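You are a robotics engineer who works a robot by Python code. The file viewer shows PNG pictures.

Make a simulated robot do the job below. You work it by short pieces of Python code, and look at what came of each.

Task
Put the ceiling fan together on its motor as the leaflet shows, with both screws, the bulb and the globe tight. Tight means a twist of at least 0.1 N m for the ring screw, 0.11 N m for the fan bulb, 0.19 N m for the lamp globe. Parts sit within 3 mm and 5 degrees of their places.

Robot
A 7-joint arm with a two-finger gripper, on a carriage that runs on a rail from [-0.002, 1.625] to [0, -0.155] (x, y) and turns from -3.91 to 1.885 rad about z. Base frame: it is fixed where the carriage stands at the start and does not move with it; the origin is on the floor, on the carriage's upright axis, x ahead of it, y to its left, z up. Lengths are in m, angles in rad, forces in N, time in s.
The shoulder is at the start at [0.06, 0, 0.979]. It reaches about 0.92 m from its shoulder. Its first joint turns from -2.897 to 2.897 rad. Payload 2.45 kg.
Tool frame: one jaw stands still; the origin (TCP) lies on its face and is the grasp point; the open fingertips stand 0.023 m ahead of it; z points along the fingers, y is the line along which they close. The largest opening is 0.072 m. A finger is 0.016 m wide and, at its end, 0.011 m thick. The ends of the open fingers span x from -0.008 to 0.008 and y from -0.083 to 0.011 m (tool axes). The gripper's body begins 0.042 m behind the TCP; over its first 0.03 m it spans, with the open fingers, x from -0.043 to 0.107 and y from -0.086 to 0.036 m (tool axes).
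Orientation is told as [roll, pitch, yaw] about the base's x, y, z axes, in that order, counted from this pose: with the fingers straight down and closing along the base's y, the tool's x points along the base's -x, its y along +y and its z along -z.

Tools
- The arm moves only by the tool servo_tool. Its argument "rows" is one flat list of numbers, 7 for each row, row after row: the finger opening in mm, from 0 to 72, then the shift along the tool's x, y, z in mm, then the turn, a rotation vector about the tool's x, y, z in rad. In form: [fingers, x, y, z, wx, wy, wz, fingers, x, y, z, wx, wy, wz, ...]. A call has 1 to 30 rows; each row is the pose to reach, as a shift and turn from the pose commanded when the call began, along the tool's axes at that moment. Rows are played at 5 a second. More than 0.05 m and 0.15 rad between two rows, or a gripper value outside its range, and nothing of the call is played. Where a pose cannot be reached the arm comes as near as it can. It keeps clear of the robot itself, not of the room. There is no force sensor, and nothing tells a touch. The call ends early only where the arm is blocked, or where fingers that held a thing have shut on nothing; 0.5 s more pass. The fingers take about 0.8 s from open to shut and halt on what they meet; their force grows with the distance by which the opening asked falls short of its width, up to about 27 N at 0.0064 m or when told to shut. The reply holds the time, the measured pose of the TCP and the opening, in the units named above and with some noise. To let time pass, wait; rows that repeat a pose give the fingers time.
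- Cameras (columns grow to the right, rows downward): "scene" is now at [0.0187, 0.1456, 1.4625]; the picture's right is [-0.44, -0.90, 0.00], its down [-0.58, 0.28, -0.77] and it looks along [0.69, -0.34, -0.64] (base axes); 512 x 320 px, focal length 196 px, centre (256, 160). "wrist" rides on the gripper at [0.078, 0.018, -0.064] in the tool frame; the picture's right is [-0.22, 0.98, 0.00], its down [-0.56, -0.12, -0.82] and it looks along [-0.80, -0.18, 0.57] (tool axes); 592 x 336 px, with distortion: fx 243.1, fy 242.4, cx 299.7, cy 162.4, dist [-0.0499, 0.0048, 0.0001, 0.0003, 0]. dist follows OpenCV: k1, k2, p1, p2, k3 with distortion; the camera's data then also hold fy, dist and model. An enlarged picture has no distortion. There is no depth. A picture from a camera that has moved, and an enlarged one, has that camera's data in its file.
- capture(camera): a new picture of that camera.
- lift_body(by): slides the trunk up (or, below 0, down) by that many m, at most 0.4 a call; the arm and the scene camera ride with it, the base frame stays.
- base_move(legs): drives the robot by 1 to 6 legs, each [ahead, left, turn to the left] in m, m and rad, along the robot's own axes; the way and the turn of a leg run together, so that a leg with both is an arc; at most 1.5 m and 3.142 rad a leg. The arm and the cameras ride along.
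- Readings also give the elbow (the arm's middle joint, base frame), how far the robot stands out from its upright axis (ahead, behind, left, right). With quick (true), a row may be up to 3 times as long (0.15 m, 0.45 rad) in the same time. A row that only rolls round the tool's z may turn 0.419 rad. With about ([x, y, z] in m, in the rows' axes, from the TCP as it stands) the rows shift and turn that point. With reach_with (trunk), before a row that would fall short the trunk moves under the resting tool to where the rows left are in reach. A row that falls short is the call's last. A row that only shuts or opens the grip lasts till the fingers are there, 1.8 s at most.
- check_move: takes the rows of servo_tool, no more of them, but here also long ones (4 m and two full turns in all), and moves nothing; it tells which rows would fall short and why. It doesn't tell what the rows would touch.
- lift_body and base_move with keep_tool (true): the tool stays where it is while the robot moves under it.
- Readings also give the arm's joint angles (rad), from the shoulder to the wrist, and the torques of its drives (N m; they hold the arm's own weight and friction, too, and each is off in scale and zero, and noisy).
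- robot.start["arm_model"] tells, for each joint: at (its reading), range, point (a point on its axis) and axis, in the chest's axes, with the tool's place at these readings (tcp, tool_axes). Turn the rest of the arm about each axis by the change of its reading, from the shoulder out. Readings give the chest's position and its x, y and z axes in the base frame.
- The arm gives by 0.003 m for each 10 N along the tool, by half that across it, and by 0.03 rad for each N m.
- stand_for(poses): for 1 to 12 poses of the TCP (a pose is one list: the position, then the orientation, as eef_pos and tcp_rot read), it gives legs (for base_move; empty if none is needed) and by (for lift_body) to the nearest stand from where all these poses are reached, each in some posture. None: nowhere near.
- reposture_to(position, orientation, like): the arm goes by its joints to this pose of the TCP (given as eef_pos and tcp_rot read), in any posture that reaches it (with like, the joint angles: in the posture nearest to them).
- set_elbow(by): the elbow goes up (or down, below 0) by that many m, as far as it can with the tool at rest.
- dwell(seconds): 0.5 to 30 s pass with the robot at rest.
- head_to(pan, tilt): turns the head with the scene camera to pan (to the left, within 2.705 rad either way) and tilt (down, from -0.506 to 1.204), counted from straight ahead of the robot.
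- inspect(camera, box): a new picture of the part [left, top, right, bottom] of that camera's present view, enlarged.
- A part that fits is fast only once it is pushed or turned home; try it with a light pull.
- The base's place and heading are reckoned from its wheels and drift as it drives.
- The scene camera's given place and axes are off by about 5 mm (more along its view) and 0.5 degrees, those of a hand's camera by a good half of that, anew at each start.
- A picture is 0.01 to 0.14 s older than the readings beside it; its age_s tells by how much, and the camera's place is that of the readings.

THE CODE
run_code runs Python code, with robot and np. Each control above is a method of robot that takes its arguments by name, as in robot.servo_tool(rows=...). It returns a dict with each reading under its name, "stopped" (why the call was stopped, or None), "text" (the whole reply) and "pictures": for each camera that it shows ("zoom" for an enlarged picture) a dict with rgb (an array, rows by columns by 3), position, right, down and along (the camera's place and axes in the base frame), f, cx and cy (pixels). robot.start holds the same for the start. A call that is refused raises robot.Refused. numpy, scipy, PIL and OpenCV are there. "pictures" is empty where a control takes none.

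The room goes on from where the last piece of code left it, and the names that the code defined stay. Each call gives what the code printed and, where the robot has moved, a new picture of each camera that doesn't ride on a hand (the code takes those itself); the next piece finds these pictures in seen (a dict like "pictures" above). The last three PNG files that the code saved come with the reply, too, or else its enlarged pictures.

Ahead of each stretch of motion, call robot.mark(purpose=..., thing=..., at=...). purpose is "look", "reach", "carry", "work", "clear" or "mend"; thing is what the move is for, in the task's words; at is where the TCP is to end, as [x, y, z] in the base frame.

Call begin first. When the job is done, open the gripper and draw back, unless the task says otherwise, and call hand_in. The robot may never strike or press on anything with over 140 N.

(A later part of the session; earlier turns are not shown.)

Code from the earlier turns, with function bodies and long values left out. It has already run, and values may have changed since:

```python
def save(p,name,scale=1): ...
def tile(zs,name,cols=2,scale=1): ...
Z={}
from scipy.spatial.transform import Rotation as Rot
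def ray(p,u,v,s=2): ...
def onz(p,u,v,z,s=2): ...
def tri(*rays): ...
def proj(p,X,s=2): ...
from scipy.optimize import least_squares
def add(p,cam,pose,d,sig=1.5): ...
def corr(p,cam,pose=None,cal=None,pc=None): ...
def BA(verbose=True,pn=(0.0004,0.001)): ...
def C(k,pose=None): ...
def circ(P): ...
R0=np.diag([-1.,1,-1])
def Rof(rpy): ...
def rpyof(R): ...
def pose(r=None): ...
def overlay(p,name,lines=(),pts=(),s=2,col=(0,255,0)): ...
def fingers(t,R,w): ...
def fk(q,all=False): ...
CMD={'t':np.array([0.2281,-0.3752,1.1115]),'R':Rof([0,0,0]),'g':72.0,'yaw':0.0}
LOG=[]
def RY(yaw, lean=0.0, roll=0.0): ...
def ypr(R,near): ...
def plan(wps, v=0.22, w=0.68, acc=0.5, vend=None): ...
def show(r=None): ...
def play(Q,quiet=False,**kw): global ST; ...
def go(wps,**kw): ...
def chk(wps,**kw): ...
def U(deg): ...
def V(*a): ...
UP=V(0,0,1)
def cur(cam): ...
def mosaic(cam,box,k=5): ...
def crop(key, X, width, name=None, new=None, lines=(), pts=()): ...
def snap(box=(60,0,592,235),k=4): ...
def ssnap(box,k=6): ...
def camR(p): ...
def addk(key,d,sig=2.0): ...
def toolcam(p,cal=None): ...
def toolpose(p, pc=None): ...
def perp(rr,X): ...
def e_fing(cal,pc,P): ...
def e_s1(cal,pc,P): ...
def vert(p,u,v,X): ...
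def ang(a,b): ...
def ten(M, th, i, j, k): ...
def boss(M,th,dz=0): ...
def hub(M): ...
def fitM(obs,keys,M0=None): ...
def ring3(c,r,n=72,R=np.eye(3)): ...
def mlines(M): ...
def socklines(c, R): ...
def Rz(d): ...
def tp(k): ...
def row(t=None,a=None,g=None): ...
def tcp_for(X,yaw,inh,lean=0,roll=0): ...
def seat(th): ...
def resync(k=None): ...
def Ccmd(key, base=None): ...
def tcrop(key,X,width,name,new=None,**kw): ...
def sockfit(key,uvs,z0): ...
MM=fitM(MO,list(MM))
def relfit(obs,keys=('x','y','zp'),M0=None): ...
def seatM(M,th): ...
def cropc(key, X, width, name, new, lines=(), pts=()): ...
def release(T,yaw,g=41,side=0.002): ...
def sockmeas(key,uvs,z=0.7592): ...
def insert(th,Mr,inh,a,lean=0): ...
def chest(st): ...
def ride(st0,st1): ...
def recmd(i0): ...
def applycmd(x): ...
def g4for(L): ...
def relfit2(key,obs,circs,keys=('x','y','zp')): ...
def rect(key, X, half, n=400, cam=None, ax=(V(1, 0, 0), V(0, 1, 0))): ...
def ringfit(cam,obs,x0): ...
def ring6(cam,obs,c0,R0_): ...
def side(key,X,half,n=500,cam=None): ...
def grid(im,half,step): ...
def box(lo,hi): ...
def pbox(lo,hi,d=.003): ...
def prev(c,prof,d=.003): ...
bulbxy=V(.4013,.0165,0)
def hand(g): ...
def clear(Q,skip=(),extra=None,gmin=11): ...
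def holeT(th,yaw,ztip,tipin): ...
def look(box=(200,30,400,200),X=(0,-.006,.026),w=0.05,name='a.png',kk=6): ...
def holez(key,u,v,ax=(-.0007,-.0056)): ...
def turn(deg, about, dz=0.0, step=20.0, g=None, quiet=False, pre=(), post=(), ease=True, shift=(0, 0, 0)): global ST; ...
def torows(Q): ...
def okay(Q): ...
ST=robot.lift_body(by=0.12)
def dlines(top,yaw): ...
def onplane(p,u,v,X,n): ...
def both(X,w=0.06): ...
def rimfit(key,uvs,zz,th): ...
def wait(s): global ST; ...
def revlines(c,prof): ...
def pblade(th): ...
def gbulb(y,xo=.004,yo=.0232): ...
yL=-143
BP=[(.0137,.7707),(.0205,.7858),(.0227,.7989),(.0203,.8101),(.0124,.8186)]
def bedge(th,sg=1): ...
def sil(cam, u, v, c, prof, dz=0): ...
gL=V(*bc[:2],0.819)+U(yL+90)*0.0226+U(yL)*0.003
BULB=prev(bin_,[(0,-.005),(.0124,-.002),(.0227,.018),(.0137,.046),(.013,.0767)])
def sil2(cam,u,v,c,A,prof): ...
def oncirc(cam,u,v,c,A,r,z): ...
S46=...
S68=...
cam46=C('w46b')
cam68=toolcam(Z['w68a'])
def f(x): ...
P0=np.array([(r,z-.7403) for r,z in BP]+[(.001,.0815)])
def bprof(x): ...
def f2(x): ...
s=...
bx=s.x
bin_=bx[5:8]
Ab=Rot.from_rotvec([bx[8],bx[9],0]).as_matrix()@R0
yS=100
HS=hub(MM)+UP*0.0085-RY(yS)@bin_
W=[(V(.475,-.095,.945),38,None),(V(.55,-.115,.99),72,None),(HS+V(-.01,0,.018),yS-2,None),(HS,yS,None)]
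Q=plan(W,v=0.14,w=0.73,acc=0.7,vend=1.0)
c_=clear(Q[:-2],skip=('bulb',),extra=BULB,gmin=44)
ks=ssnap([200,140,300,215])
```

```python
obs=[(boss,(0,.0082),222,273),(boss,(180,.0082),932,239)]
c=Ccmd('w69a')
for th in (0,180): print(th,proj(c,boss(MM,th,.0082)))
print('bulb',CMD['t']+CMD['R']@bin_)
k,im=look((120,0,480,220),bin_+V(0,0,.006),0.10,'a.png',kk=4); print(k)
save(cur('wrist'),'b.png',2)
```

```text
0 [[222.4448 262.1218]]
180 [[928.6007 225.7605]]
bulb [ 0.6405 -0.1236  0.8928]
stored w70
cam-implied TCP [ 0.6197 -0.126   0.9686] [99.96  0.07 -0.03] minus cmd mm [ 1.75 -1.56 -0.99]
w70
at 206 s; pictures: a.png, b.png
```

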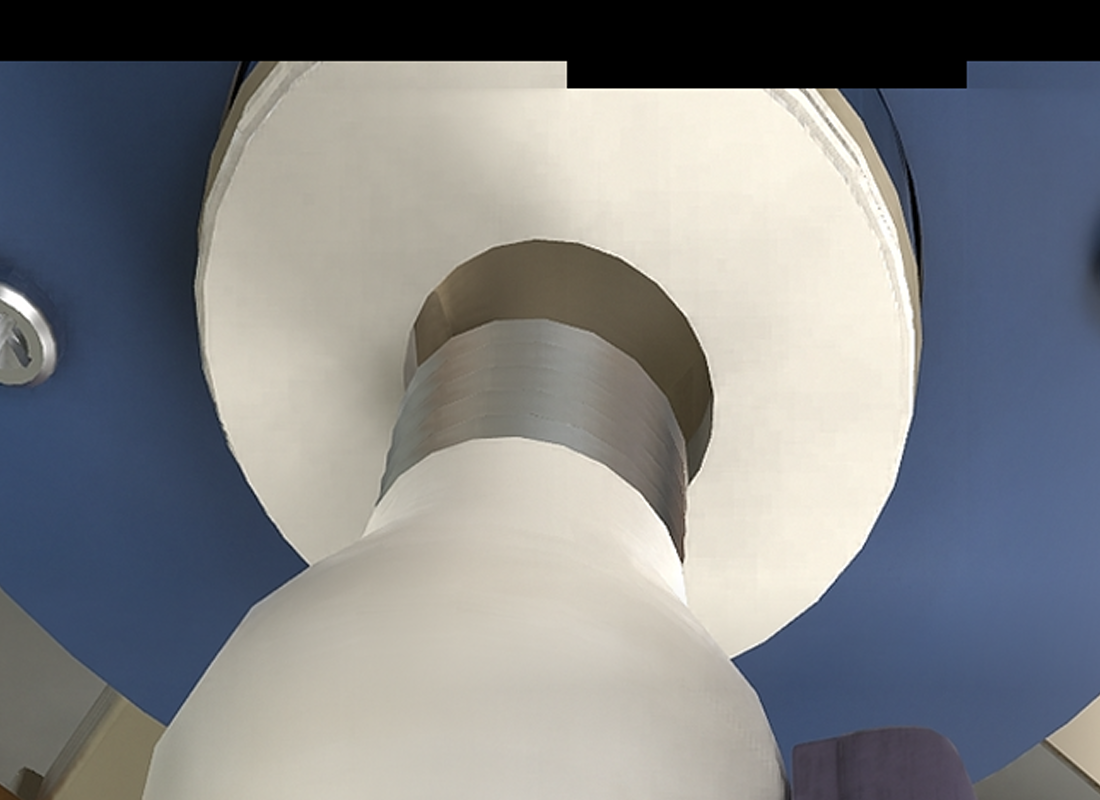

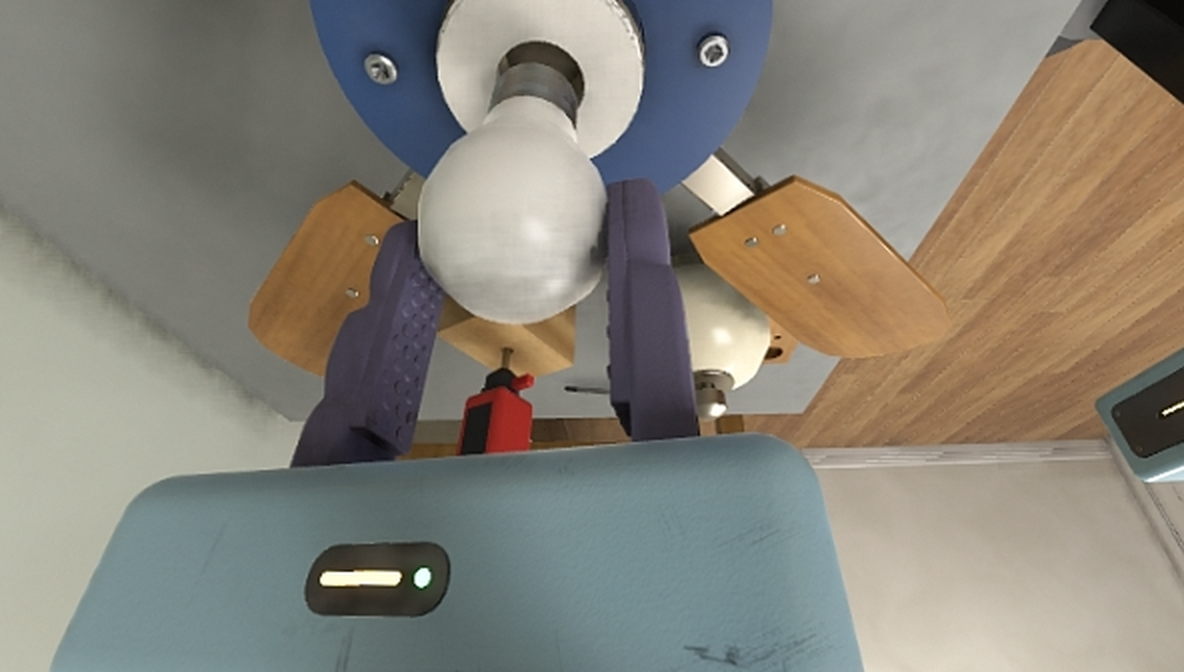

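```python
circs=[(.0143,*p) for p in [(553,212),(510,223),(480,258),(472,290),(600,222),(640,258),(659,305),(655,340)]]+[(.0318,*p) for p in [(346,240),(357,320),(400,400),(722,432),(770,345)]]
M1=relfit2('w69a',obs,circs)
M2=relfit2('w69a',obs,circs,keys=('x','y','zp','yaw'))
circ70=[(.0143,*p) for p in [(537,239),(578,243),(620,257),(660,280),(690,315),(708,357),(713,400),(706,450),(497,247),(460,265),(430,293),(410,330),(404,372)]]
c=Ccmd('w70a')
for z in (0.884,0.885,0.886):
    P=np.array([onz(c,u,v,z) for _,u,v in circ70])
    A=np.c_[2*P[:,:2],np.ones(len(P))]; s=np.linalg.lstsq(A,(P[:,:2]**2).sum(1),rcond=None)[0]
    print(z,s[:2],np.sqrt(s[2]+s[0]**2+s[1]**2))
b=Z['w70']; R=Rot.from_matrix([pose(b['st'])[1],toolpose(b)[1],fk(b['st']['joint angles'])[1]]).mean().as_matrix()
print(ypr(R,100),CMD['t']+R@bin_)
print(ST.get("joints allow a turn about the tool's z of"))
```

```text
{'x': 0.64019, 'y': -0.1224, 'zp': 0.84044} [ 3.6 -0.  -1.7 -2.   0.3  0.7 -3.  -4.4  1.3 -1.2 -0.2 -1.6  1.1 -0.6  0.6 -1.4 -1.1]
{'x': 0.64019, 'y': -0.1224, 'zp': 0.84043, 'yaw': 0.11079} [ 3.  -1.5 -1.9 -0.4  0.3  0.7 -3.  -4.4  1.3 -1.2 -0.3 -1.7  1.1 -0.5  0.7 -1.4 -1.1]
0.884 [ 0.6401 -0.122 ] 0.014262883528262011
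0.885 [ 0.64   -0.1225] 0.014168411732740088
0.886 [ 0.6398 -0.123 ] 0.014073939937223782
[99.9616  0.0544 -0.1206] [ 0.6407 -0.1237  0.8929]
[6.283, -1.222]
at 206 s; pictures: none, as the robot has not moved
```

```python
tB=CMD['t']+V(-.0004,.0012,0)
robot.mark(purpose='carry',thing='fan bulb',at=(tB-UP*.0145).tolist())
go([(tB-UP*.004,100,None),(tB-UP*.0145,100,None)],v=0.025)
k,im=look((120,0,480,220),bin_+V(0,0,-.012),0.10,'a.png',kk=4); print(k, Z[k]['st']['joint torques'])
```

```text
t=207.4 pos [ 0.6164 -0.1237  0.952 ] ypr [100.1    0.06  -0.23] grip 0.044 err mm [-1.2 -0.5 -3.1] mrad [-0.3 -4.1  1.7] stopped None
   q [-0.093, 0.88, -0.503, 1.581, 0.279, 0.956, -2.621] tau [-0.31, -23.1, -3.7, -6.38, 0.2, -0.24, -0.06] chest z 1.0984
stored w71
cam-implied TCP [ 0.6171 -0.1237  0.9542] [99.95 -0.01  0.01] minus cmd mm [-0.49 -0.49 -0.9 ]
w71 [-0.31, -23.1, -3.7, -6.38, 0.2, -0.24, -0.06]
at 207 s; pictures: scene, a.png
```

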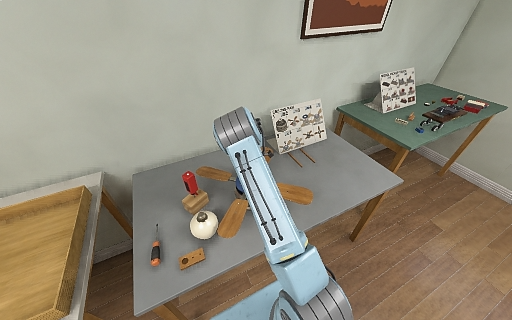

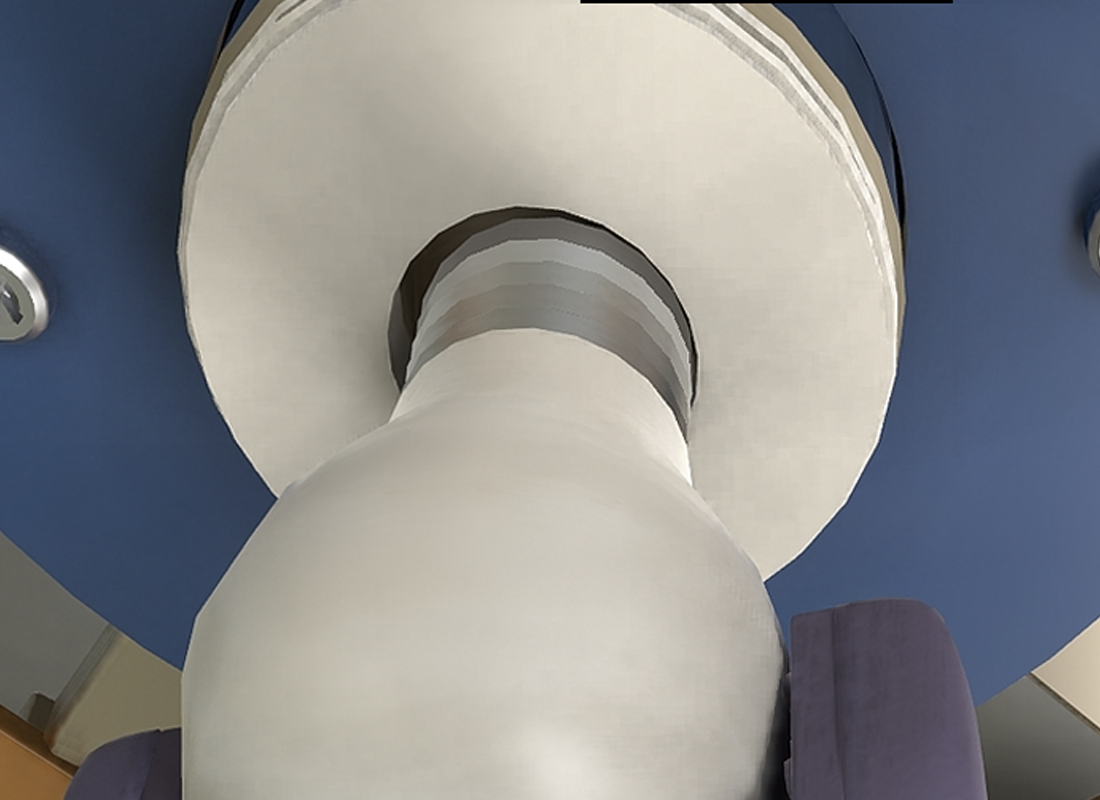

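```python
def fitc(key,pts,r,x0):
    c=toolcam(Z[key])
    f=lambda x:[np.linalg.norm(onz(c,u,v,x[2])[:2]-x[:2])-rr for rr,(u,v) in zip(np.broadcast_to(r,len(pts)),pts)]
    s=least_squares(f,x0,x_scale=.001); print(np.round(s.x*1000,2),np.round(np.array(f(s.x))*1000,2)); return s.x
hole71=[(517,206),(563,210),(605,226),(645,252),(677,290),(694,330),(700,372),(480,213),(440,232),(410,261),(392,298),(388,340),(397,380)]
rim71=[(183,235),(190,335),(232,435),(897,370),(878,448),(836,521)]
fitc('w71a',hole71+rim71,[.0142]*13+[.0318]*6,V(0,-.022,.07))
fitc('w70a',[p[1:] for p in circ70]+[(203,345),(230,445),(280,535),(915,420),(868,545),(795,620)],[.0142]*13+[.0318]*6,V(0,-.022,.08))
print(bin_)
```

```text
[  4.52 -22.45  68.16] [ 0.   -0.03 -0.13 -0.06 -0.08 -0.18 -0.17 -0.02  0.06  0.13  0.13  0.01 -0.18  0.05  0.04 -0.27  0.29  0.15 -0.04]
[  2.36 -21.48  83.38] [-0.09 -0.15 -0.11  0.17  0.12 -0.1  -0.38 -0.39 -0.12 -0.05  0.05  0.11  0.01 -0.02 -0.15  0.01  0.63  0.28 -0.37]
[ 0.0031 -0.0223  0.0768]
at 207 s; pictures: none, as the robot has not moved
```

```python
tB=CMD['t']+CMD['R']@V(.001,-.0001,0)
robot.mark(purpose='carry',thing='fan bulb',at=(tB-UP*.006).tolist())
go([(tB-UP*.002,100,None),(tB-UP*.006,100,None)],v=0.015)
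k,im=look((120,0,480,220),V(.003,-.022,.062),0.10,'a.png',kk=4); print(k, Z[k]['st']['joint torques'])
```

```text
t=208.7 pos [ 0.6171 -0.1233  0.9508] ypr [100.1    0.11  -0.29] grip 0.044 err mm [-0.8  0.9  1.7] mrad [-1.1 -5.3  1.7] stopped None
   q [-0.089, 0.887, -0.499, 1.578, 0.284, 0.948, -2.62] tau [-0.47, -19.39, -2.6, -4.18, 0.1, 0.25, -0.03] chest z 1.0985
stored w72
cam-implied TCP [ 0.6182 -0.1255  0.9502] [99.88  0.13 -0.21] minus cmd mm [ 0.31 -1.33  1.08]
w72 [-0.47, -19.39, -2.6, -4.18, 0.1, 0.25, -0.03]
at 209 s; pictures: scene, a.png
```

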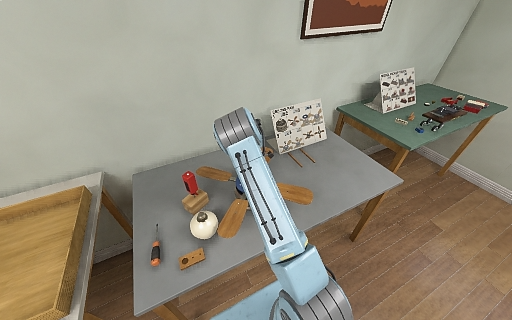

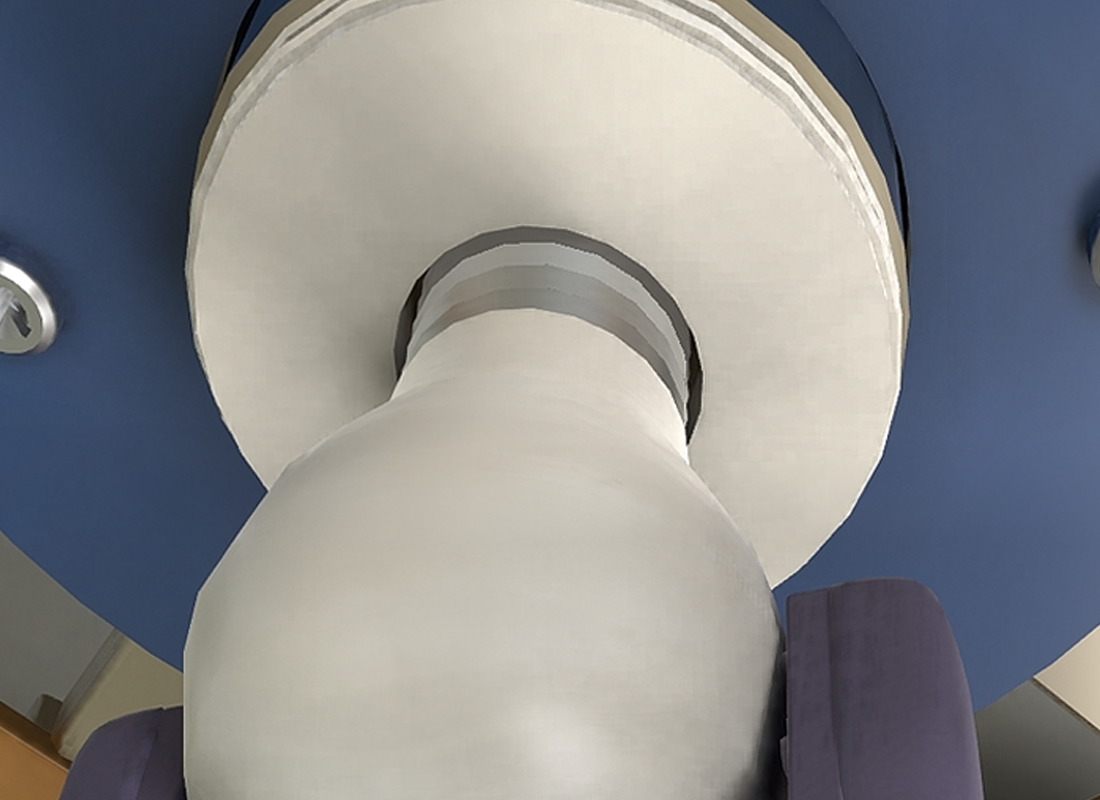

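```python
hole72=[(522,225),(567,229),(610,246),(650,272),(682,310),(699,348),(704,392),(485,232),(446,250),(415,281),(398,315),(393,358)]
rim72=[(187,258),(194,338),(222,420),(902,388),(883,462),(846,521)]
h=fitc('w72a',hole72+rim72,[.0142]*12+[.0318]*6,V(0,-.022,.07))
abB=(.0035,-.0222)
R1=CMD['R']@Rz(180); ab=V(*abB,0)
robot.mark(purpose='work',thing='fan bulb',at=(CMD['t']+CMD['R']@ab-R1@ab).tolist())
turn(180,abB,dz=0.0006,step=18)
k,im=look((120,0,480,220),V(.003,-.022,.062),0.10,'a.png',kk=4); print(k, Z[k]['st']['joint torques'])
```

```text
[  3.32 -22.    64.39] [ 0.05 -0.   -0.18 -0.12 -0.14 -0.14 -0.16  0.02  0.09  0.06  0.07  0.    0.14 -0.1  -0.3   0.43  0.29 -0.26]
Traceback (most recent call last):
  File "code111", line 7, in <module>
    turn(180,abB,dz=0.0006,step=18)
    ~~~~^^^^^^^^^^^^^^^^^^^^^^^^^^^
  File "code75", line 14, in turn
    r=robot.servo_tool(rows=[float(x) for x in rows],about=ab.tolist()); ST=r
Refused: row 1 steps farther than a row can; nothing moved
at 209 s; pictures: scene
```

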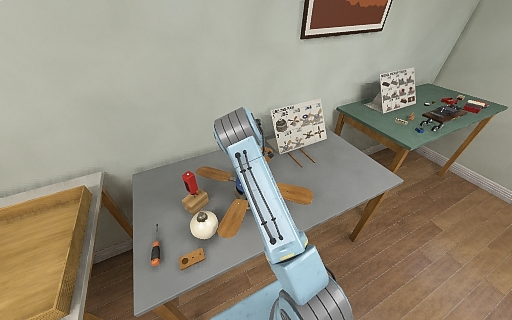

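```python
turn(180,abB,dz=0.0006,step=8.58)
k,im=look((120,0,480,220),V(.003,-.022,.062),0.10,'a.png',kk=4); print(k, Z[k]['st']['joint torques'])
```

```text
t=213.7 pos [ 0.6619 -0.123   0.9477] ypr [-79.98  -0.17  -0.17] grip 0.044 err mm [-0.9  0.4 -0.8] mrad [-3.5  2.4  0.3] stopped None
   q [-0.37, 1.318, -1.279, 1.37, 0.777, 1.607, -0.003] tau [-0.43, -23.49, -10.45, -3.68, 0.19, -0.22, -0.04] chest z 1.0987
   allow [3.665, -4.363]
stored w73
cam-implied TCP [ 0.6617 -0.123   0.9478] [-80.03   0.02  -0.06] minus cmd mm [-1.14  0.36 -0.72]
w73 [-0.43, -23.49, -10.45, -3.68, 0.19, -0.22, -0.04]
at 214 s; pictures: scene, a.png
```

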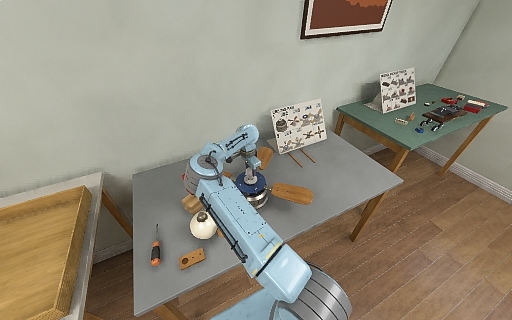

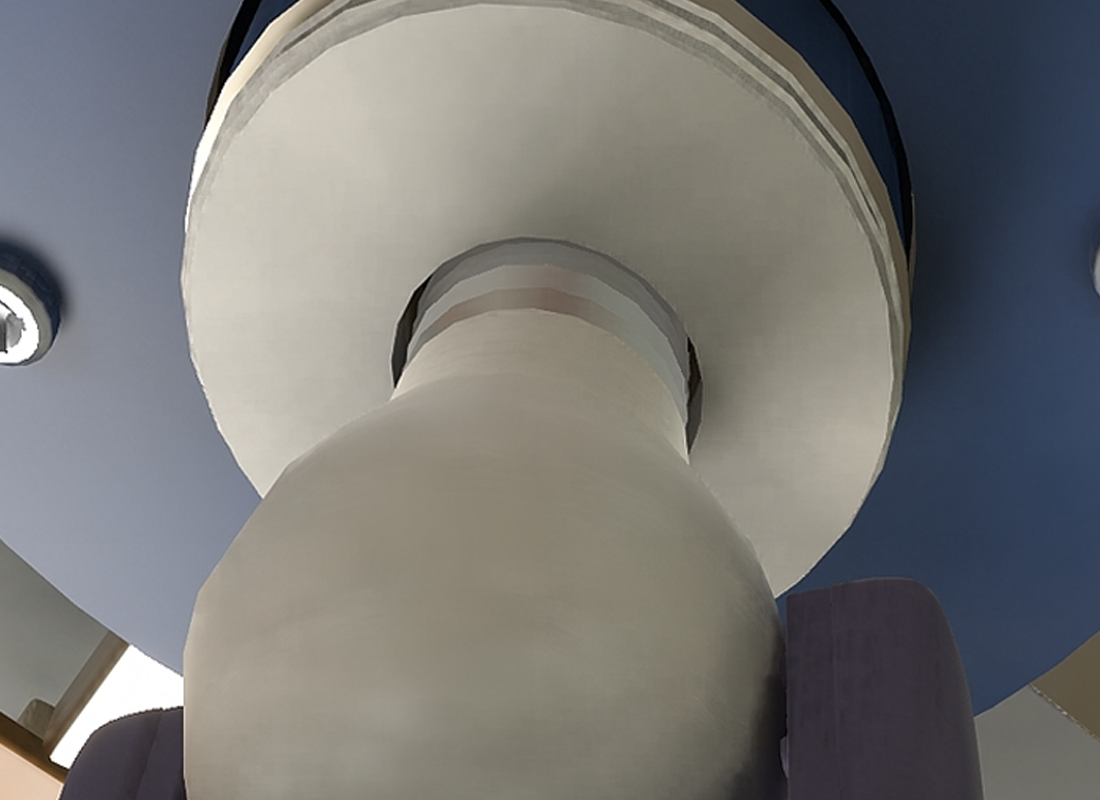

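```python
hole73=[(522,236),(567,241),(610,257),(650,284),(680,321),(698,359),(702,402),(485,243),(445,261),(413,293),(396,328),(391,368)]
rim73=[(182,275),(190,350),(218,432),(900,400),(882,472),(846,531)]
h=fitc('w73a',hole73+rim73,[.0142]*12+[.0318]*6,V(0,-.022,.07))
print(ST['text'])
print([ (round(c['yaw']),np.round(r.get('elbow'),3).tolist()) for r,c in LOG[-45:]])
```

```text
[  3.1  -22.17  63.04] [ 0.08 -0.01 -0.07 -0.06 -0.15 -0.08 -0.22 -0.    0.04 -0.02 -0.04 -0.07  0.2  -0.06 -0.2   0.32  0.23 -0.23]
time: 213.7
eef_pos: [0.6619, -0.123, 0.9477]
tcp_rot: [-0.003, -0.003, -1.396]
grip_width: 0.044
joint angles: [-0.37, 1.318, -1.279, 1.37, 0.777, 1.607, -0.003]
joint torques: [-0.43, -23.49, -10.45, -3.68, 0.19, -0.22, -0.04]
elbow: [0.4414, 0.1076, 1.1915]
joints allow a turn about the tool's z of: [3.665, -4.363]
trunk travel left (down, up): [-0.582, 0.008]
robot x, y, heading: [0.0012, -0.0032, 0.005]
stands out: [0.722, 0.228, 1.838, 0.363]
chest position: [0.0, -0.0021, 1.0987]
chest axes: [[1.0, 0.0052, 0.0003], [-0.0052, 1.0, -0.0002], [-0.0003, 0.0002, 1.0]]
head pan, tilt: [-0.459, 0.698]
[(-115, [0.351, -0.112, 1.23]), (-65, [0.41, 0.086, 1.17]), (-65, [0.414, 0.088, 1.161]), (-65, [0.412, 0.09, 1.162]), (-65, [0.412, 0.09, 1.162]), (110, [0.386, -0.111, 1.2]), (110, [0.386, -0.113, 1.192]), (110, [0.388, -0.112, 1.193]), (110, [0.39, -0.112, 1.192]), (-30, [0.408, -0.038, 1.191]), (-250, [0.441, 0.085, 1.092]), (-250, [0.445, 0.088, 1.081]), (-30, [0.262, 0.016, 1.331]), (55, [0.331, -0.03, 1.285]), (55, [0.34, -0.031, 1.275]), (55, [0.34, -0.031, 1.275]), (115, [0.318, -0.082, 1.282]), (115, [0.325, -0.087, 1.277]), (-135, [0.386, 0.102, 1.198]), (-135, [0.388, 0.099, 1.198]), (-61, [0.406, 0.16, 1.237]), (-61, [0.415, 0.168, 1.205]), (-61, [0.414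, 0.168, 1.205]), (30, [0.38, -0.013, 1.35]), (30, [0.386, -0.018, 1.345]), (30, [0.386, -0.013, 1.345]), (30, [0.385, -0.016, 1.344]), (30, [0.385, -0.016, 1.344]), (30, [0.39, -0.014, 1.34]), (30, [0.311, -0.006, 1.42]), (30, [0.316, -0.007, 1.416]), (30, [0.311, -0.005, 1.418]), (-61, [0.407, 0.161, 1.244]), (-61, [0.412, 0.162, 1.23]), (-61, [0.416, 0.167, 1.201]), (-61, [0.416, 0.169, 1.199]), (-143, [0.328, 0.197, 1.331]), (-143, [0.363, 0.2, 1.28]), (-143, [0.376, 0.213, 1.238]), (-143, [0.376, 0.213, 1.238]), (20, [0.396, 0.086, 1.312]), (100, [0.39, 0.015, 1.341]), (100, [0.394, 0.013, 1.332]), (100, [0.392, 0.013, 1.326]), (-80, [0.441, 0.108, 1.192])]
at 214 s; pictures: none, as the robot has not moved
```

```python
def endpos(deg,about):
    ab=V(*about,0); return (CMD['t']+CMD['R']@ab-CMD['R']@Rz(deg)@ab).tolist()
robot.mark(purpose='work',thing='fan bulb',at=endpos(80,abB))
turn(80,abB,dz=0.0012,step=8.58); print(ST['elbow'])
k,im=look((120,0,480,220),V(.003,-.022,.062),0.10,'a.png',kk=4); print(k, Z[k]['st']['joint torques'])
```

```text
t=216.3 pos [ 0.644  -0.1457  0.9466] ypr [-160.08    0.17   -0.11] grip 0.044 err mm [-0.6  0.1 -0.7] mrad [ 2.9 -2.1 -1.5] stopped None
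   q [-0.38, 1.497, -1.555, 1.436, 0.887, 1.906, 1.131] tau [-0.16, -23.42, -11.06, -0.84, -0.05, 0.0, 0.02] chest z 1.0981
   allow [2.443, -5.76]
[0.4511, 0.1141, 1.1273]
stored w74
cam-implied TCP [ 0.6442 -0.146   0.9478] [-160.13    0.27   -0.16] minus cmd mm [-0.39 -0.17  0.47]
w74 [-0.16, -23.42, -11.06, -0.84, -0.05, 0.0, 0.02]
at 216 s; pictures: scene, a.png
```

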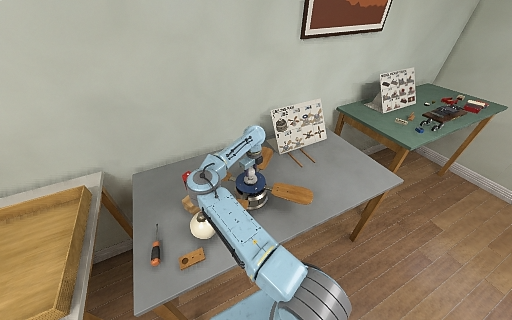

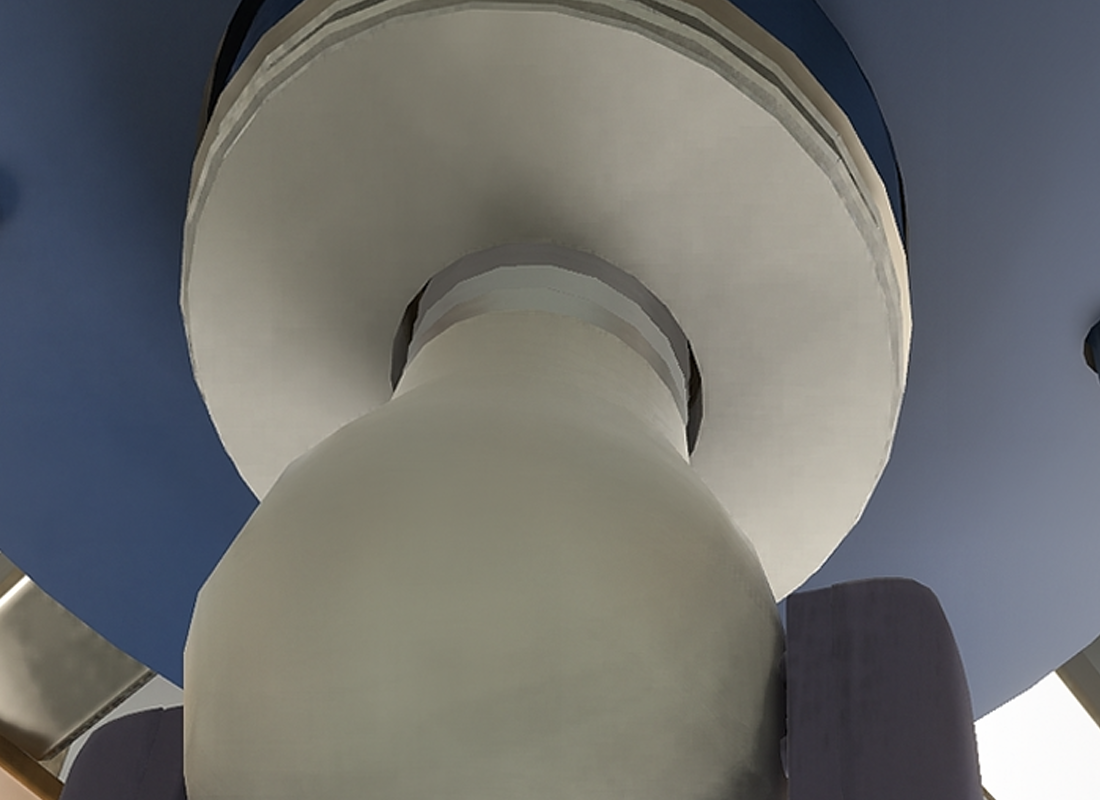

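```python
AX=CMD['t']+CMD['R']@V(*abB,0); print(AX)
def onaxis(ax,z,yaw,off,g): 
    return np.r_[V(ax[0],ax[1],z)-RY(yaw,0,0)@V(off[0],off[1],0),yaw,0,0,g]
def backswing(ax,ab,z,gap,gopen,n=30,ymax=115,endgap=0.0015):
    inc=np.r_[0,.25,.7,np.ones(n-5),.75,.3]*8.57
    tot=min(inc.sum(),ymax-CMD['yaw']); inc*=tot/inc.sum(); ys=CMD['yaw']+np.cumsum(inc)
    gp=np.r_[.1*gap,.7*gap,np.full(n-4,gap),(gap+endgap)/2,endgap]; zs=np.linspace(CMD['t'][2],z,n)
    return np.array([onaxis(ax,zz,y,(ab[0],ab[1]-d),gopen) for zz,y,d in zip(zs,ys,gp)])
Q=backswing(AX,abB,CMD['t'][2]-.001,.005,55); print(Q[[0,1,2,-1]]); print(np.array(torows(Q)).reshape(-1,7)[[0,1,2,20,22,24,-1]]); print(okay(Q))
```

```text
[ 0.6403 -0.1238  0.9473]
[[   0.6448   -0.1463    0.9473 -160.        0.        0.       55.    ]
 [   0.6468   -0.1489    0.9473 -157.8575    0.        0.       55.    ]
 [   0.6501   -0.1494    0.9472 -151.8585    0.        0.       55.    ]
 [   0.619    -0.1129    0.9463   71.39      0.        0.       55.    ]]
[[ 55.      -0.       0.5      0.       0.       0.       0.    ]
 [ 55.       0.9632   3.6129   0.0345   0.       0.      -0.0374]
 [ 55.       3.8873   5.2215   0.069    0.       0.      -0.1421]
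 [ 55.      15.06   -47.0688   0.6897  -0.      -0.      -2.8344]
 [ 55.       7.2175 -49.3711   0.7586  -0.      -0.      -3.1336]
 [ 55.      -0.9551 -49.26     0.8276  -0.      -0.      -3.4327]
 [ 55.     -12.8354 -39.7241   1.      -0.      -0.      -4.0385]]
30 rows: every row is in reach
True
at 216 s; pictures: scene
```

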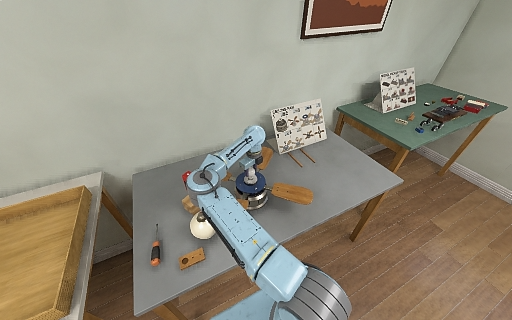

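```python
def backswing(ax,ab,z,gap,gopen,n=30,ymax=115,endgap=0.001):
    inc=np.r_[0,.25,.7,np.ones(n-5),.75,.3]*8.57
    tot=min(inc.sum(),ymax-CMD['yaw']); inc*=tot/inc.sum(); ys=CMD['yaw']+np.cumsum(inc)
    gp=np.r_[0,.7*gap,np.full(n-4,gap),.8*gap,endgap]; zs=np.linspace(CMD['t'][2],z,n)
    Q=np.array([onaxis(ax,zz,y,(ab[0],ab[1]-d),gopen) for zz,y,d in zip(zs,ys,gp)]); Q[0,:3]=CMD['t']; return Q
Q=backswing(AX,abB,CMD['t'][2]-.001,.005,55)
robot.mark(purpose='reach',thing='fan bulb',at=Q[-1,:3].tolist())
play(Q); print(ST['elbow'])
k,im=look((120,0,480,220),V(.003,-.022,.04),0.10,'a.png',kk=4); print(k, Z[k]['st']['joint torques'])
```

```text
t=222.9 pos [ 0.619  -0.1142  0.9434] ypr [71.56 -0.06 -0.06] grip 0.0553 err mm [-0.5 -1.2 -2.9] mrad [ 0.6 -1.3  3. ] stopped None
   q [-0.195, 0.941, -0.654, 1.583, 0.433, 1.009, -2.243] tau [-0.74, -23.5, -5.98, -6.43, 0.16, -0.21, -0.03] chest z 1.0985
[0.4038, 0.0466, 1.3135]
stored w75
cam-implied TCP [ 0.6193 -0.1161  0.9446] [71.39  0.01 -0.07] minus cmd mm [-0.13 -3.06 -1.7 ]
w75 [-0.74, -23.5, -5.98, -6.43, 0.16, -0.21, -0.03]
at 223 s; pictures: scene, a.png
```

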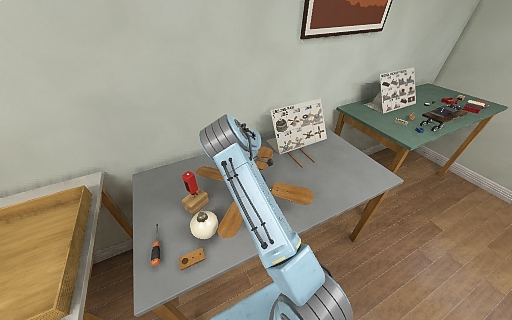

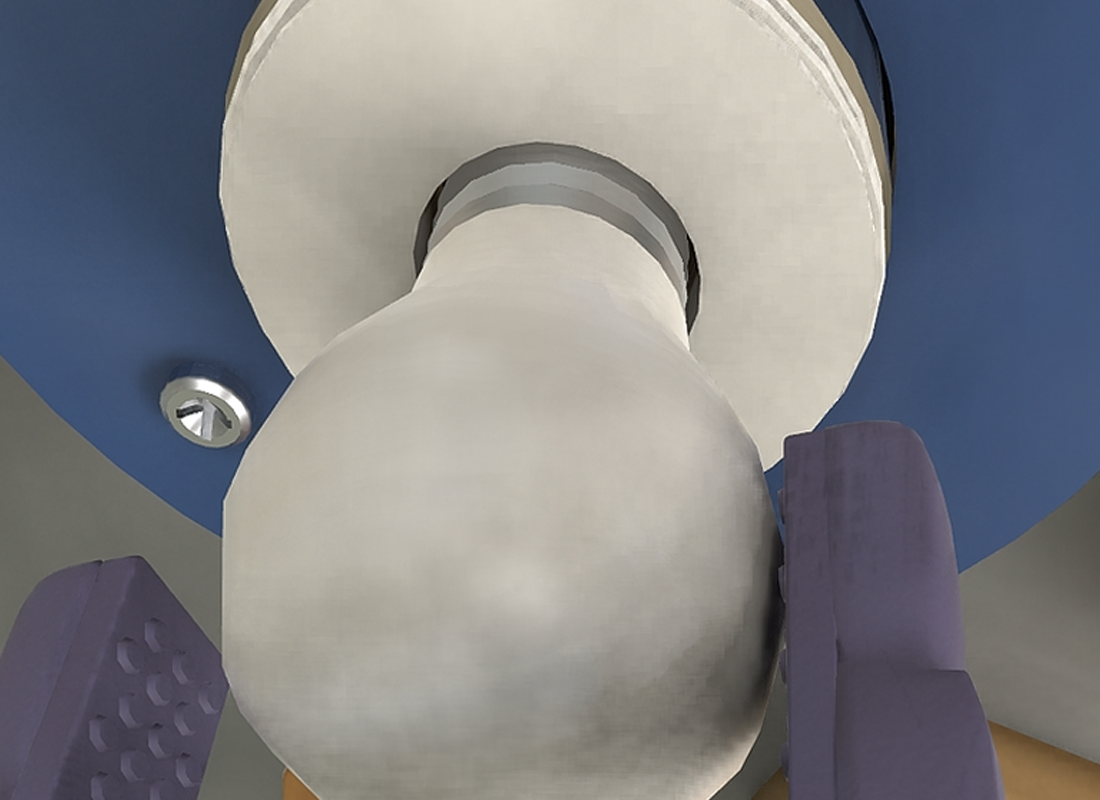

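```python
hole75=[(537,140),(578,144),(618,162),(655,190),(682,224),(697,260),(701,293),(500,146),(463,164),(436,192),(419,226),(414,262)]
rim75=[(219,190),(231,258),(261,328),(884,275),(873,336),(848,390)]
h=fitc('w75a',hole75+rim75,[.0142]*12+[.0318]*6,V(0,-.022,.07))
```

```text
[  2.59 -22.87  58.84] [ 0.18  0.2  -0.1  -0.27 -0.29 -0.26 -0.18  0.12  0.02 -0.15 -0.15 -0.09  0.29 -0.03 -0.36  0.27  0.21  0.03]
at 223 s; pictures: none, as the robot has not moved
```

```python
def stroke(h,ab,deg,g,pitch,ax1,press=0.0,maxn=28,rate=8.57):
    ax0=CMD['t']+CMD['R']@V(h[0],h[1],0)
    n=int(np.ceil(deg/rate)); inc=np.r_[.5,np.ones(n-1),.5]; s=np.cumsum(inc)/inc.sum(); y0=CMD['yaw']; z0=CMD['t'][2]
    Q=[onaxis(ax0,z0,y0,ab,g)]*2 if abs(g-CMD['g'])>1e-6 else []
    Q+=[onaxis(ax0+(ax1-ax0)*f,z0-pitch*deg/360*f-press*min(1,3*f),y0-deg*f,ab,g) for f in s]
    return np.array(Q)
abB=(.0026,-.0224)
Q=stroke(h,abB,230,43,.0033,AX); print(len(Q))
robot.mark(purpose='work',thing='fan bulb',at=Q[-1,:3].tolist())
play(Q); print(ST['elbow'])
k,im=look((120,0,480,220),V(.003,-.022,.04),0.10,'a.png',kk=4); print(k, Z[k]['st']['joint torques'])
```

```text
30
t=229.4 pos [ 0.6455 -0.1453  0.943 ] ypr [-158.54    0.4     0.11] grip 0.0442 err mm [-0.6  0.3 -1.2] mrad [ 0.7 -7.2  1.3] stopped None
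   q [-0.384, 1.51, -1.557, 1.436, 0.904, 1.899, 1.11] tau [0.01, -24.64, -12.16, -0.87, 0.02, 0.15, -0.01] chest z 1.0988
[0.4498, 0.1179, 1.1248]
stored w76
cam-implied TCP [ 0.645  -0.1453  0.9434] [-158.48    0.46    0.11] minus cmd mm [-1.12  0.27 -0.76]
w76 [0.01, -24.64, -12.16, -0.87, 0.02, 0.15, -0.01]
at 229 s; pictures: scene, a.png
```

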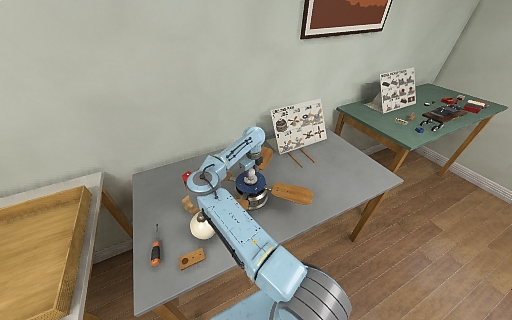

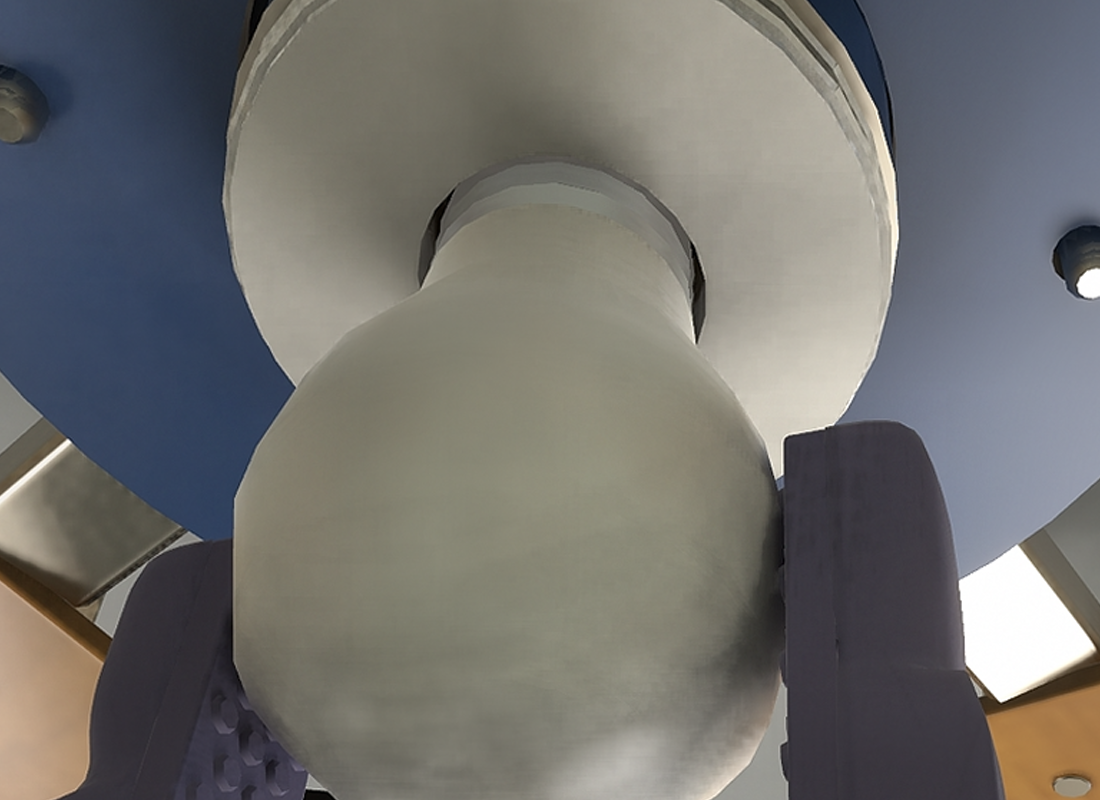

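```python
Q=backswing(AX,abB,CMD['t'][2],.005,55)
robot.mark(purpose='reach',thing='fan bulb',at=Q[-1,:3].tolist())
play(Q); print(ST['elbow'])
k,im=look((120,0,480,220),V(.003,-.022,.04),0.10,'a.png',kk=4); print(k, Z[k]['st']['joint torques'])
```

```text
t=236.0 pos [ 0.619  -0.1148  0.9421] ypr [73.05  0.06 -0.06] grip 0.0553 err mm [ 0.3 -0.4 -2.1] mrad [-1.2 -0.7  4.7] stopped None
   q [-0.188, 0.939, -0.644, 1.585, 0.426, 1.002, -2.264] tau [-0.11, -23.14, -5.69, -6.42, 0.03, -0.12, -0.07] chest z 1.0987
[0.404, 0.0416, 1.3139]
stored w77
cam-implied TCP [ 0.6187 -0.1152  0.9422] [72.92  0.17 -0.1 ] minus cmd mm [-0.09 -0.84 -2.01]
w77 [-0.11, -23.14, -5.69, -6.42, 0.03, -0.12, -0.07]
at 236 s; pictures: scene, a.png
```

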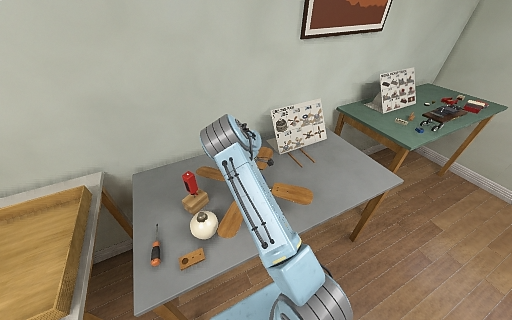

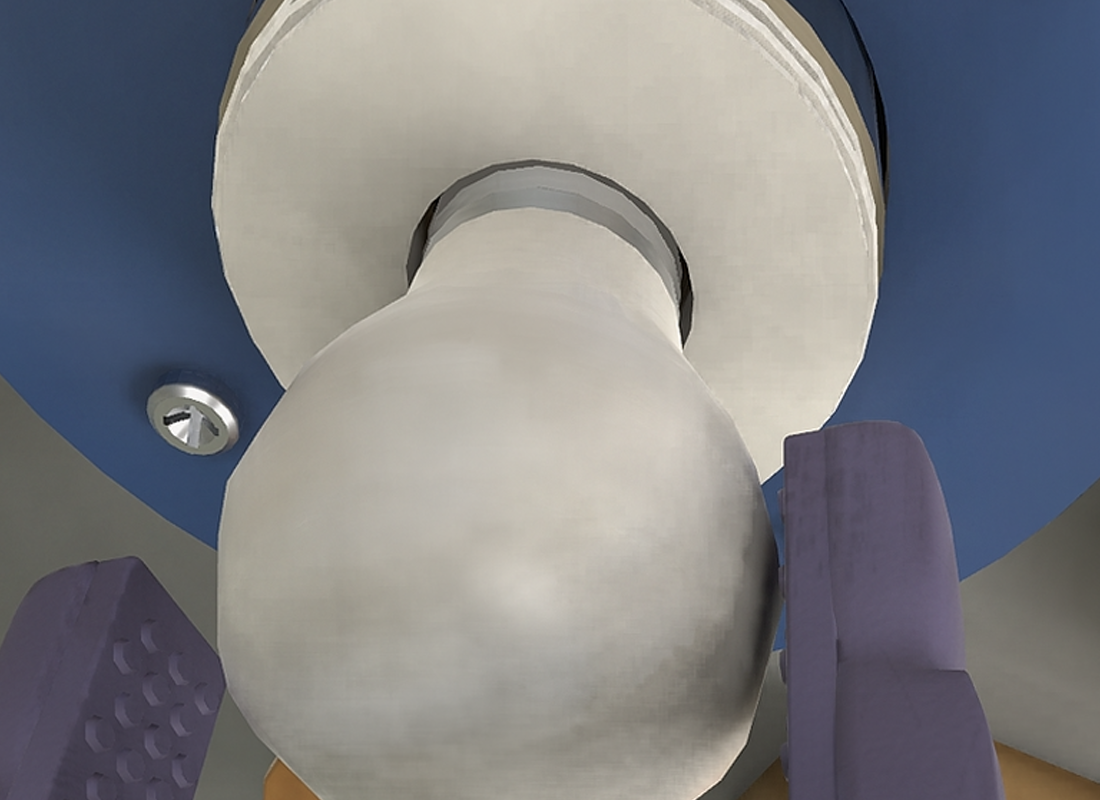

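```python
hole77=[(530,159),(573,163),(613,181),(648,208),(675,243),(690,280),(693,313),(494,164),(457,182),(429,210),(411,243),(406,278)]
rim77=[(211,205),(223,275),(253,347),(877,298),(864,358),(840,410)]
h=fitc('w77a',hole77+rim77,[.0142]*12+[.0318]*6,V(0,-.022,.07))
abB=(h[0],-.0224)
Q=stroke(h,abB,90,43,.0036,AX); print(len(Q))
robot.mark(purpose='work',thing='fan bulb',at=Q[-1,:3].tolist())
play(Q); print(ST['elbow'])
k,im=look((120,0,480,220),V(.003,-.022,.04),0.10,'a.png',kk=4); print(k, Z[k]['st']['joint torques'])
```

```text
[  1.95 -23.73  57.19] [ 0.15  0.24 -0.01 -0.2  -0.31 -0.29 -0.25  0.13 -0.05 -0.21 -0.13 -0.08  0.23 -0.07 -0.23  0.29  0.12  0.08]
14
t=239.1 pos [ 0.6498 -0.104   0.9428] ypr [-17.3   -0.11   0.11] grip 0.0447 err mm [ 1.  -1.1 -0.5] mrad [ 1.3 -2.5 -1.5] stopped None
   q [-0.372, 1.175, -1.059, 1.461, 0.696, 1.358, -0.955] tau [-1.16, -22.77, -9.02, -2.99, -0.2, 0.23, 0.04] chest z 1.1001
[0.4268, 0.1073, 1.2375]
stored w78
cam-implied TCP [ 0.6489 -0.1027  0.942 ] [-17.41  -0.15   0.14] minus cmd mm [ 0.08  0.23 -1.34]
w78 [-1.16, -22.77, -9.02, -2.99, -0.2, 0.23, 0.04]
at 239 s; pictures: scene, a.png
```

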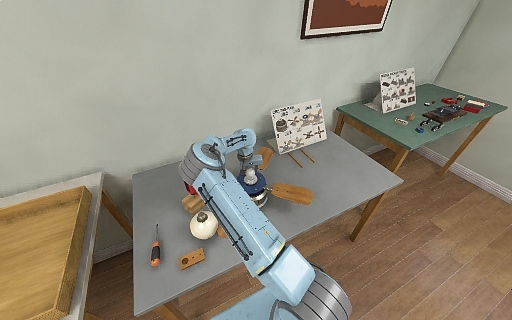

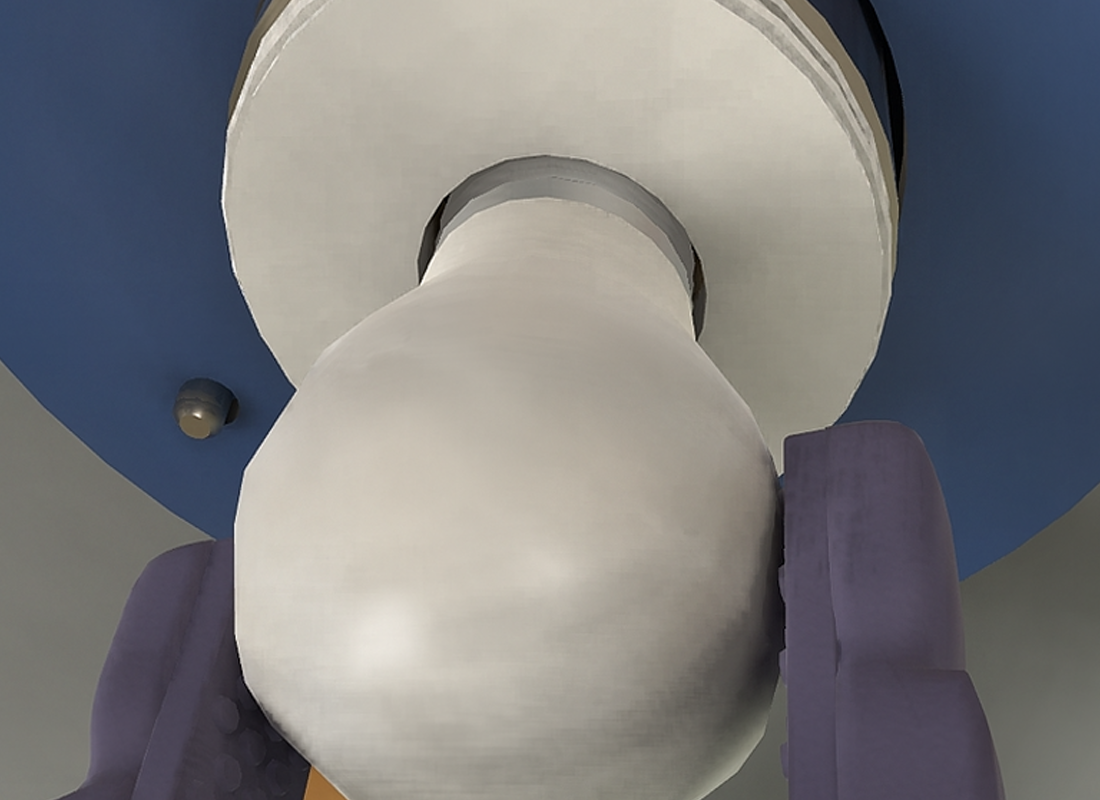

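```python
Q=stroke(abB,abB,70,43,.0036,AX); print(len(Q))
robot.mark(purpose='work',thing='fan bulb',at=Q[-1,:3].tolist())
play(Q); print(ST['elbow'])
k,im=look((120,0,480,220),V(.003,-.022,.04),0.10,'a.png',kk=4); print(k, Z[k]['st']['joint torques'])
```

```text
10
t=241.5 pos [ 0.6626 -0.1262  0.9422] ypr [-86.97  -0.11   0.11] grip 0.0447 err mm [-0.2 -1.6 -0.4] mrad [-1.9 -2.1  4.3] stopped None
   q [-0.377, 1.358, -1.325, 1.375, 0.817, 1.642, 0.084] tau [0.14, -23.23, -9.66, -1.99, -0.29, 0.11, 0.0] chest z 1.1
[0.4434, 0.1114, 1.1782]
stored w79
cam-implied TCP [ 0.6619 -0.1259  0.9419] [-87.16  -0.23   0.1 ] minus cmd mm [-0.86 -1.32 -0.72]
w79 [0.14, -23.23, -9.66, -1.99, -0.29, 0.11, 0.0]
at 241 s; pictures: scene, a.png
```

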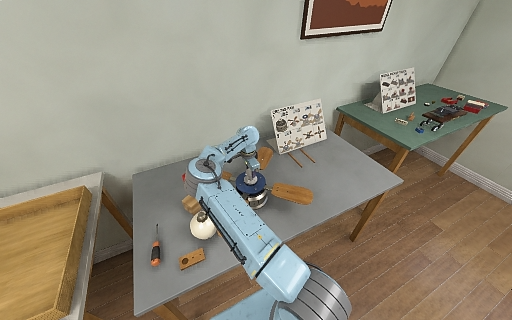

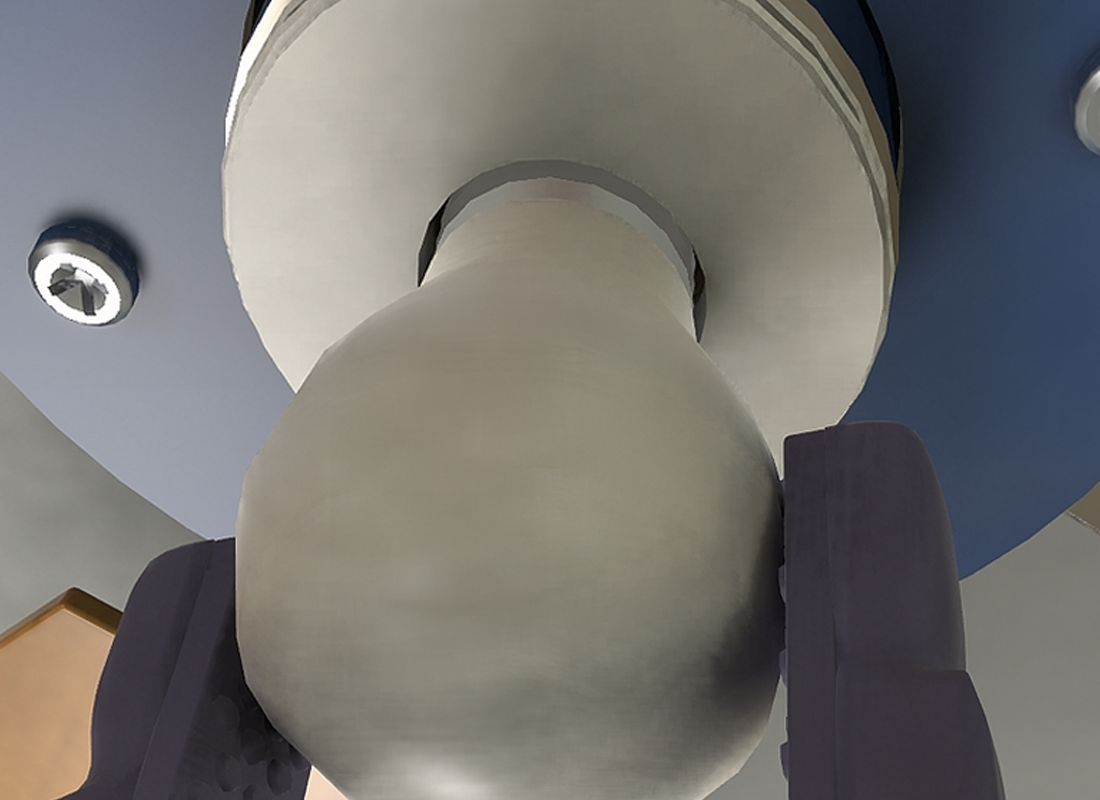

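```python
Q=stroke(abB,abB,72,43,.0036,AX); print(len(Q))
robot.mark(purpose='work',thing='fan bulb',at=Q[-1,:3].tolist())
play(Q); print(ST['elbow'])
k,im=look((120,0,480,220),V(.003,-.022,.04),0.10,'a.png',kk=4); print(k, Z[k]['st']['joint torques'])
```

```text
10
t=244.2 pos [ 0.6441 -0.1469  0.9408] ypr [-159.34    0.34   -0.23] grip 0.0447 err mm [-2.4 -1.5 -1.1] mrad [ 5.9 -4.2 -2.1] stopped None
   q [-0.38, 1.504, -1.546, 1.433, 0.901, 1.892, 1.127] tau [-0.47, -22.86, -10.76, 0.16, -0.22, -0.42, -0.11] chest z 1.0996
[0.45, 0.1153, 1.1258]
stored w80
cam-implied TCP [ 0.6452 -0.1446  0.9401] [-159.31    0.3    -0.17] minus cmd mm [-1.24  0.78 -1.75]
w80 [-0.47, -22.86, -10.76, 0.16, -0.22, -0.42, -0.11]
at 244 s; pictures: scene, a.png
```

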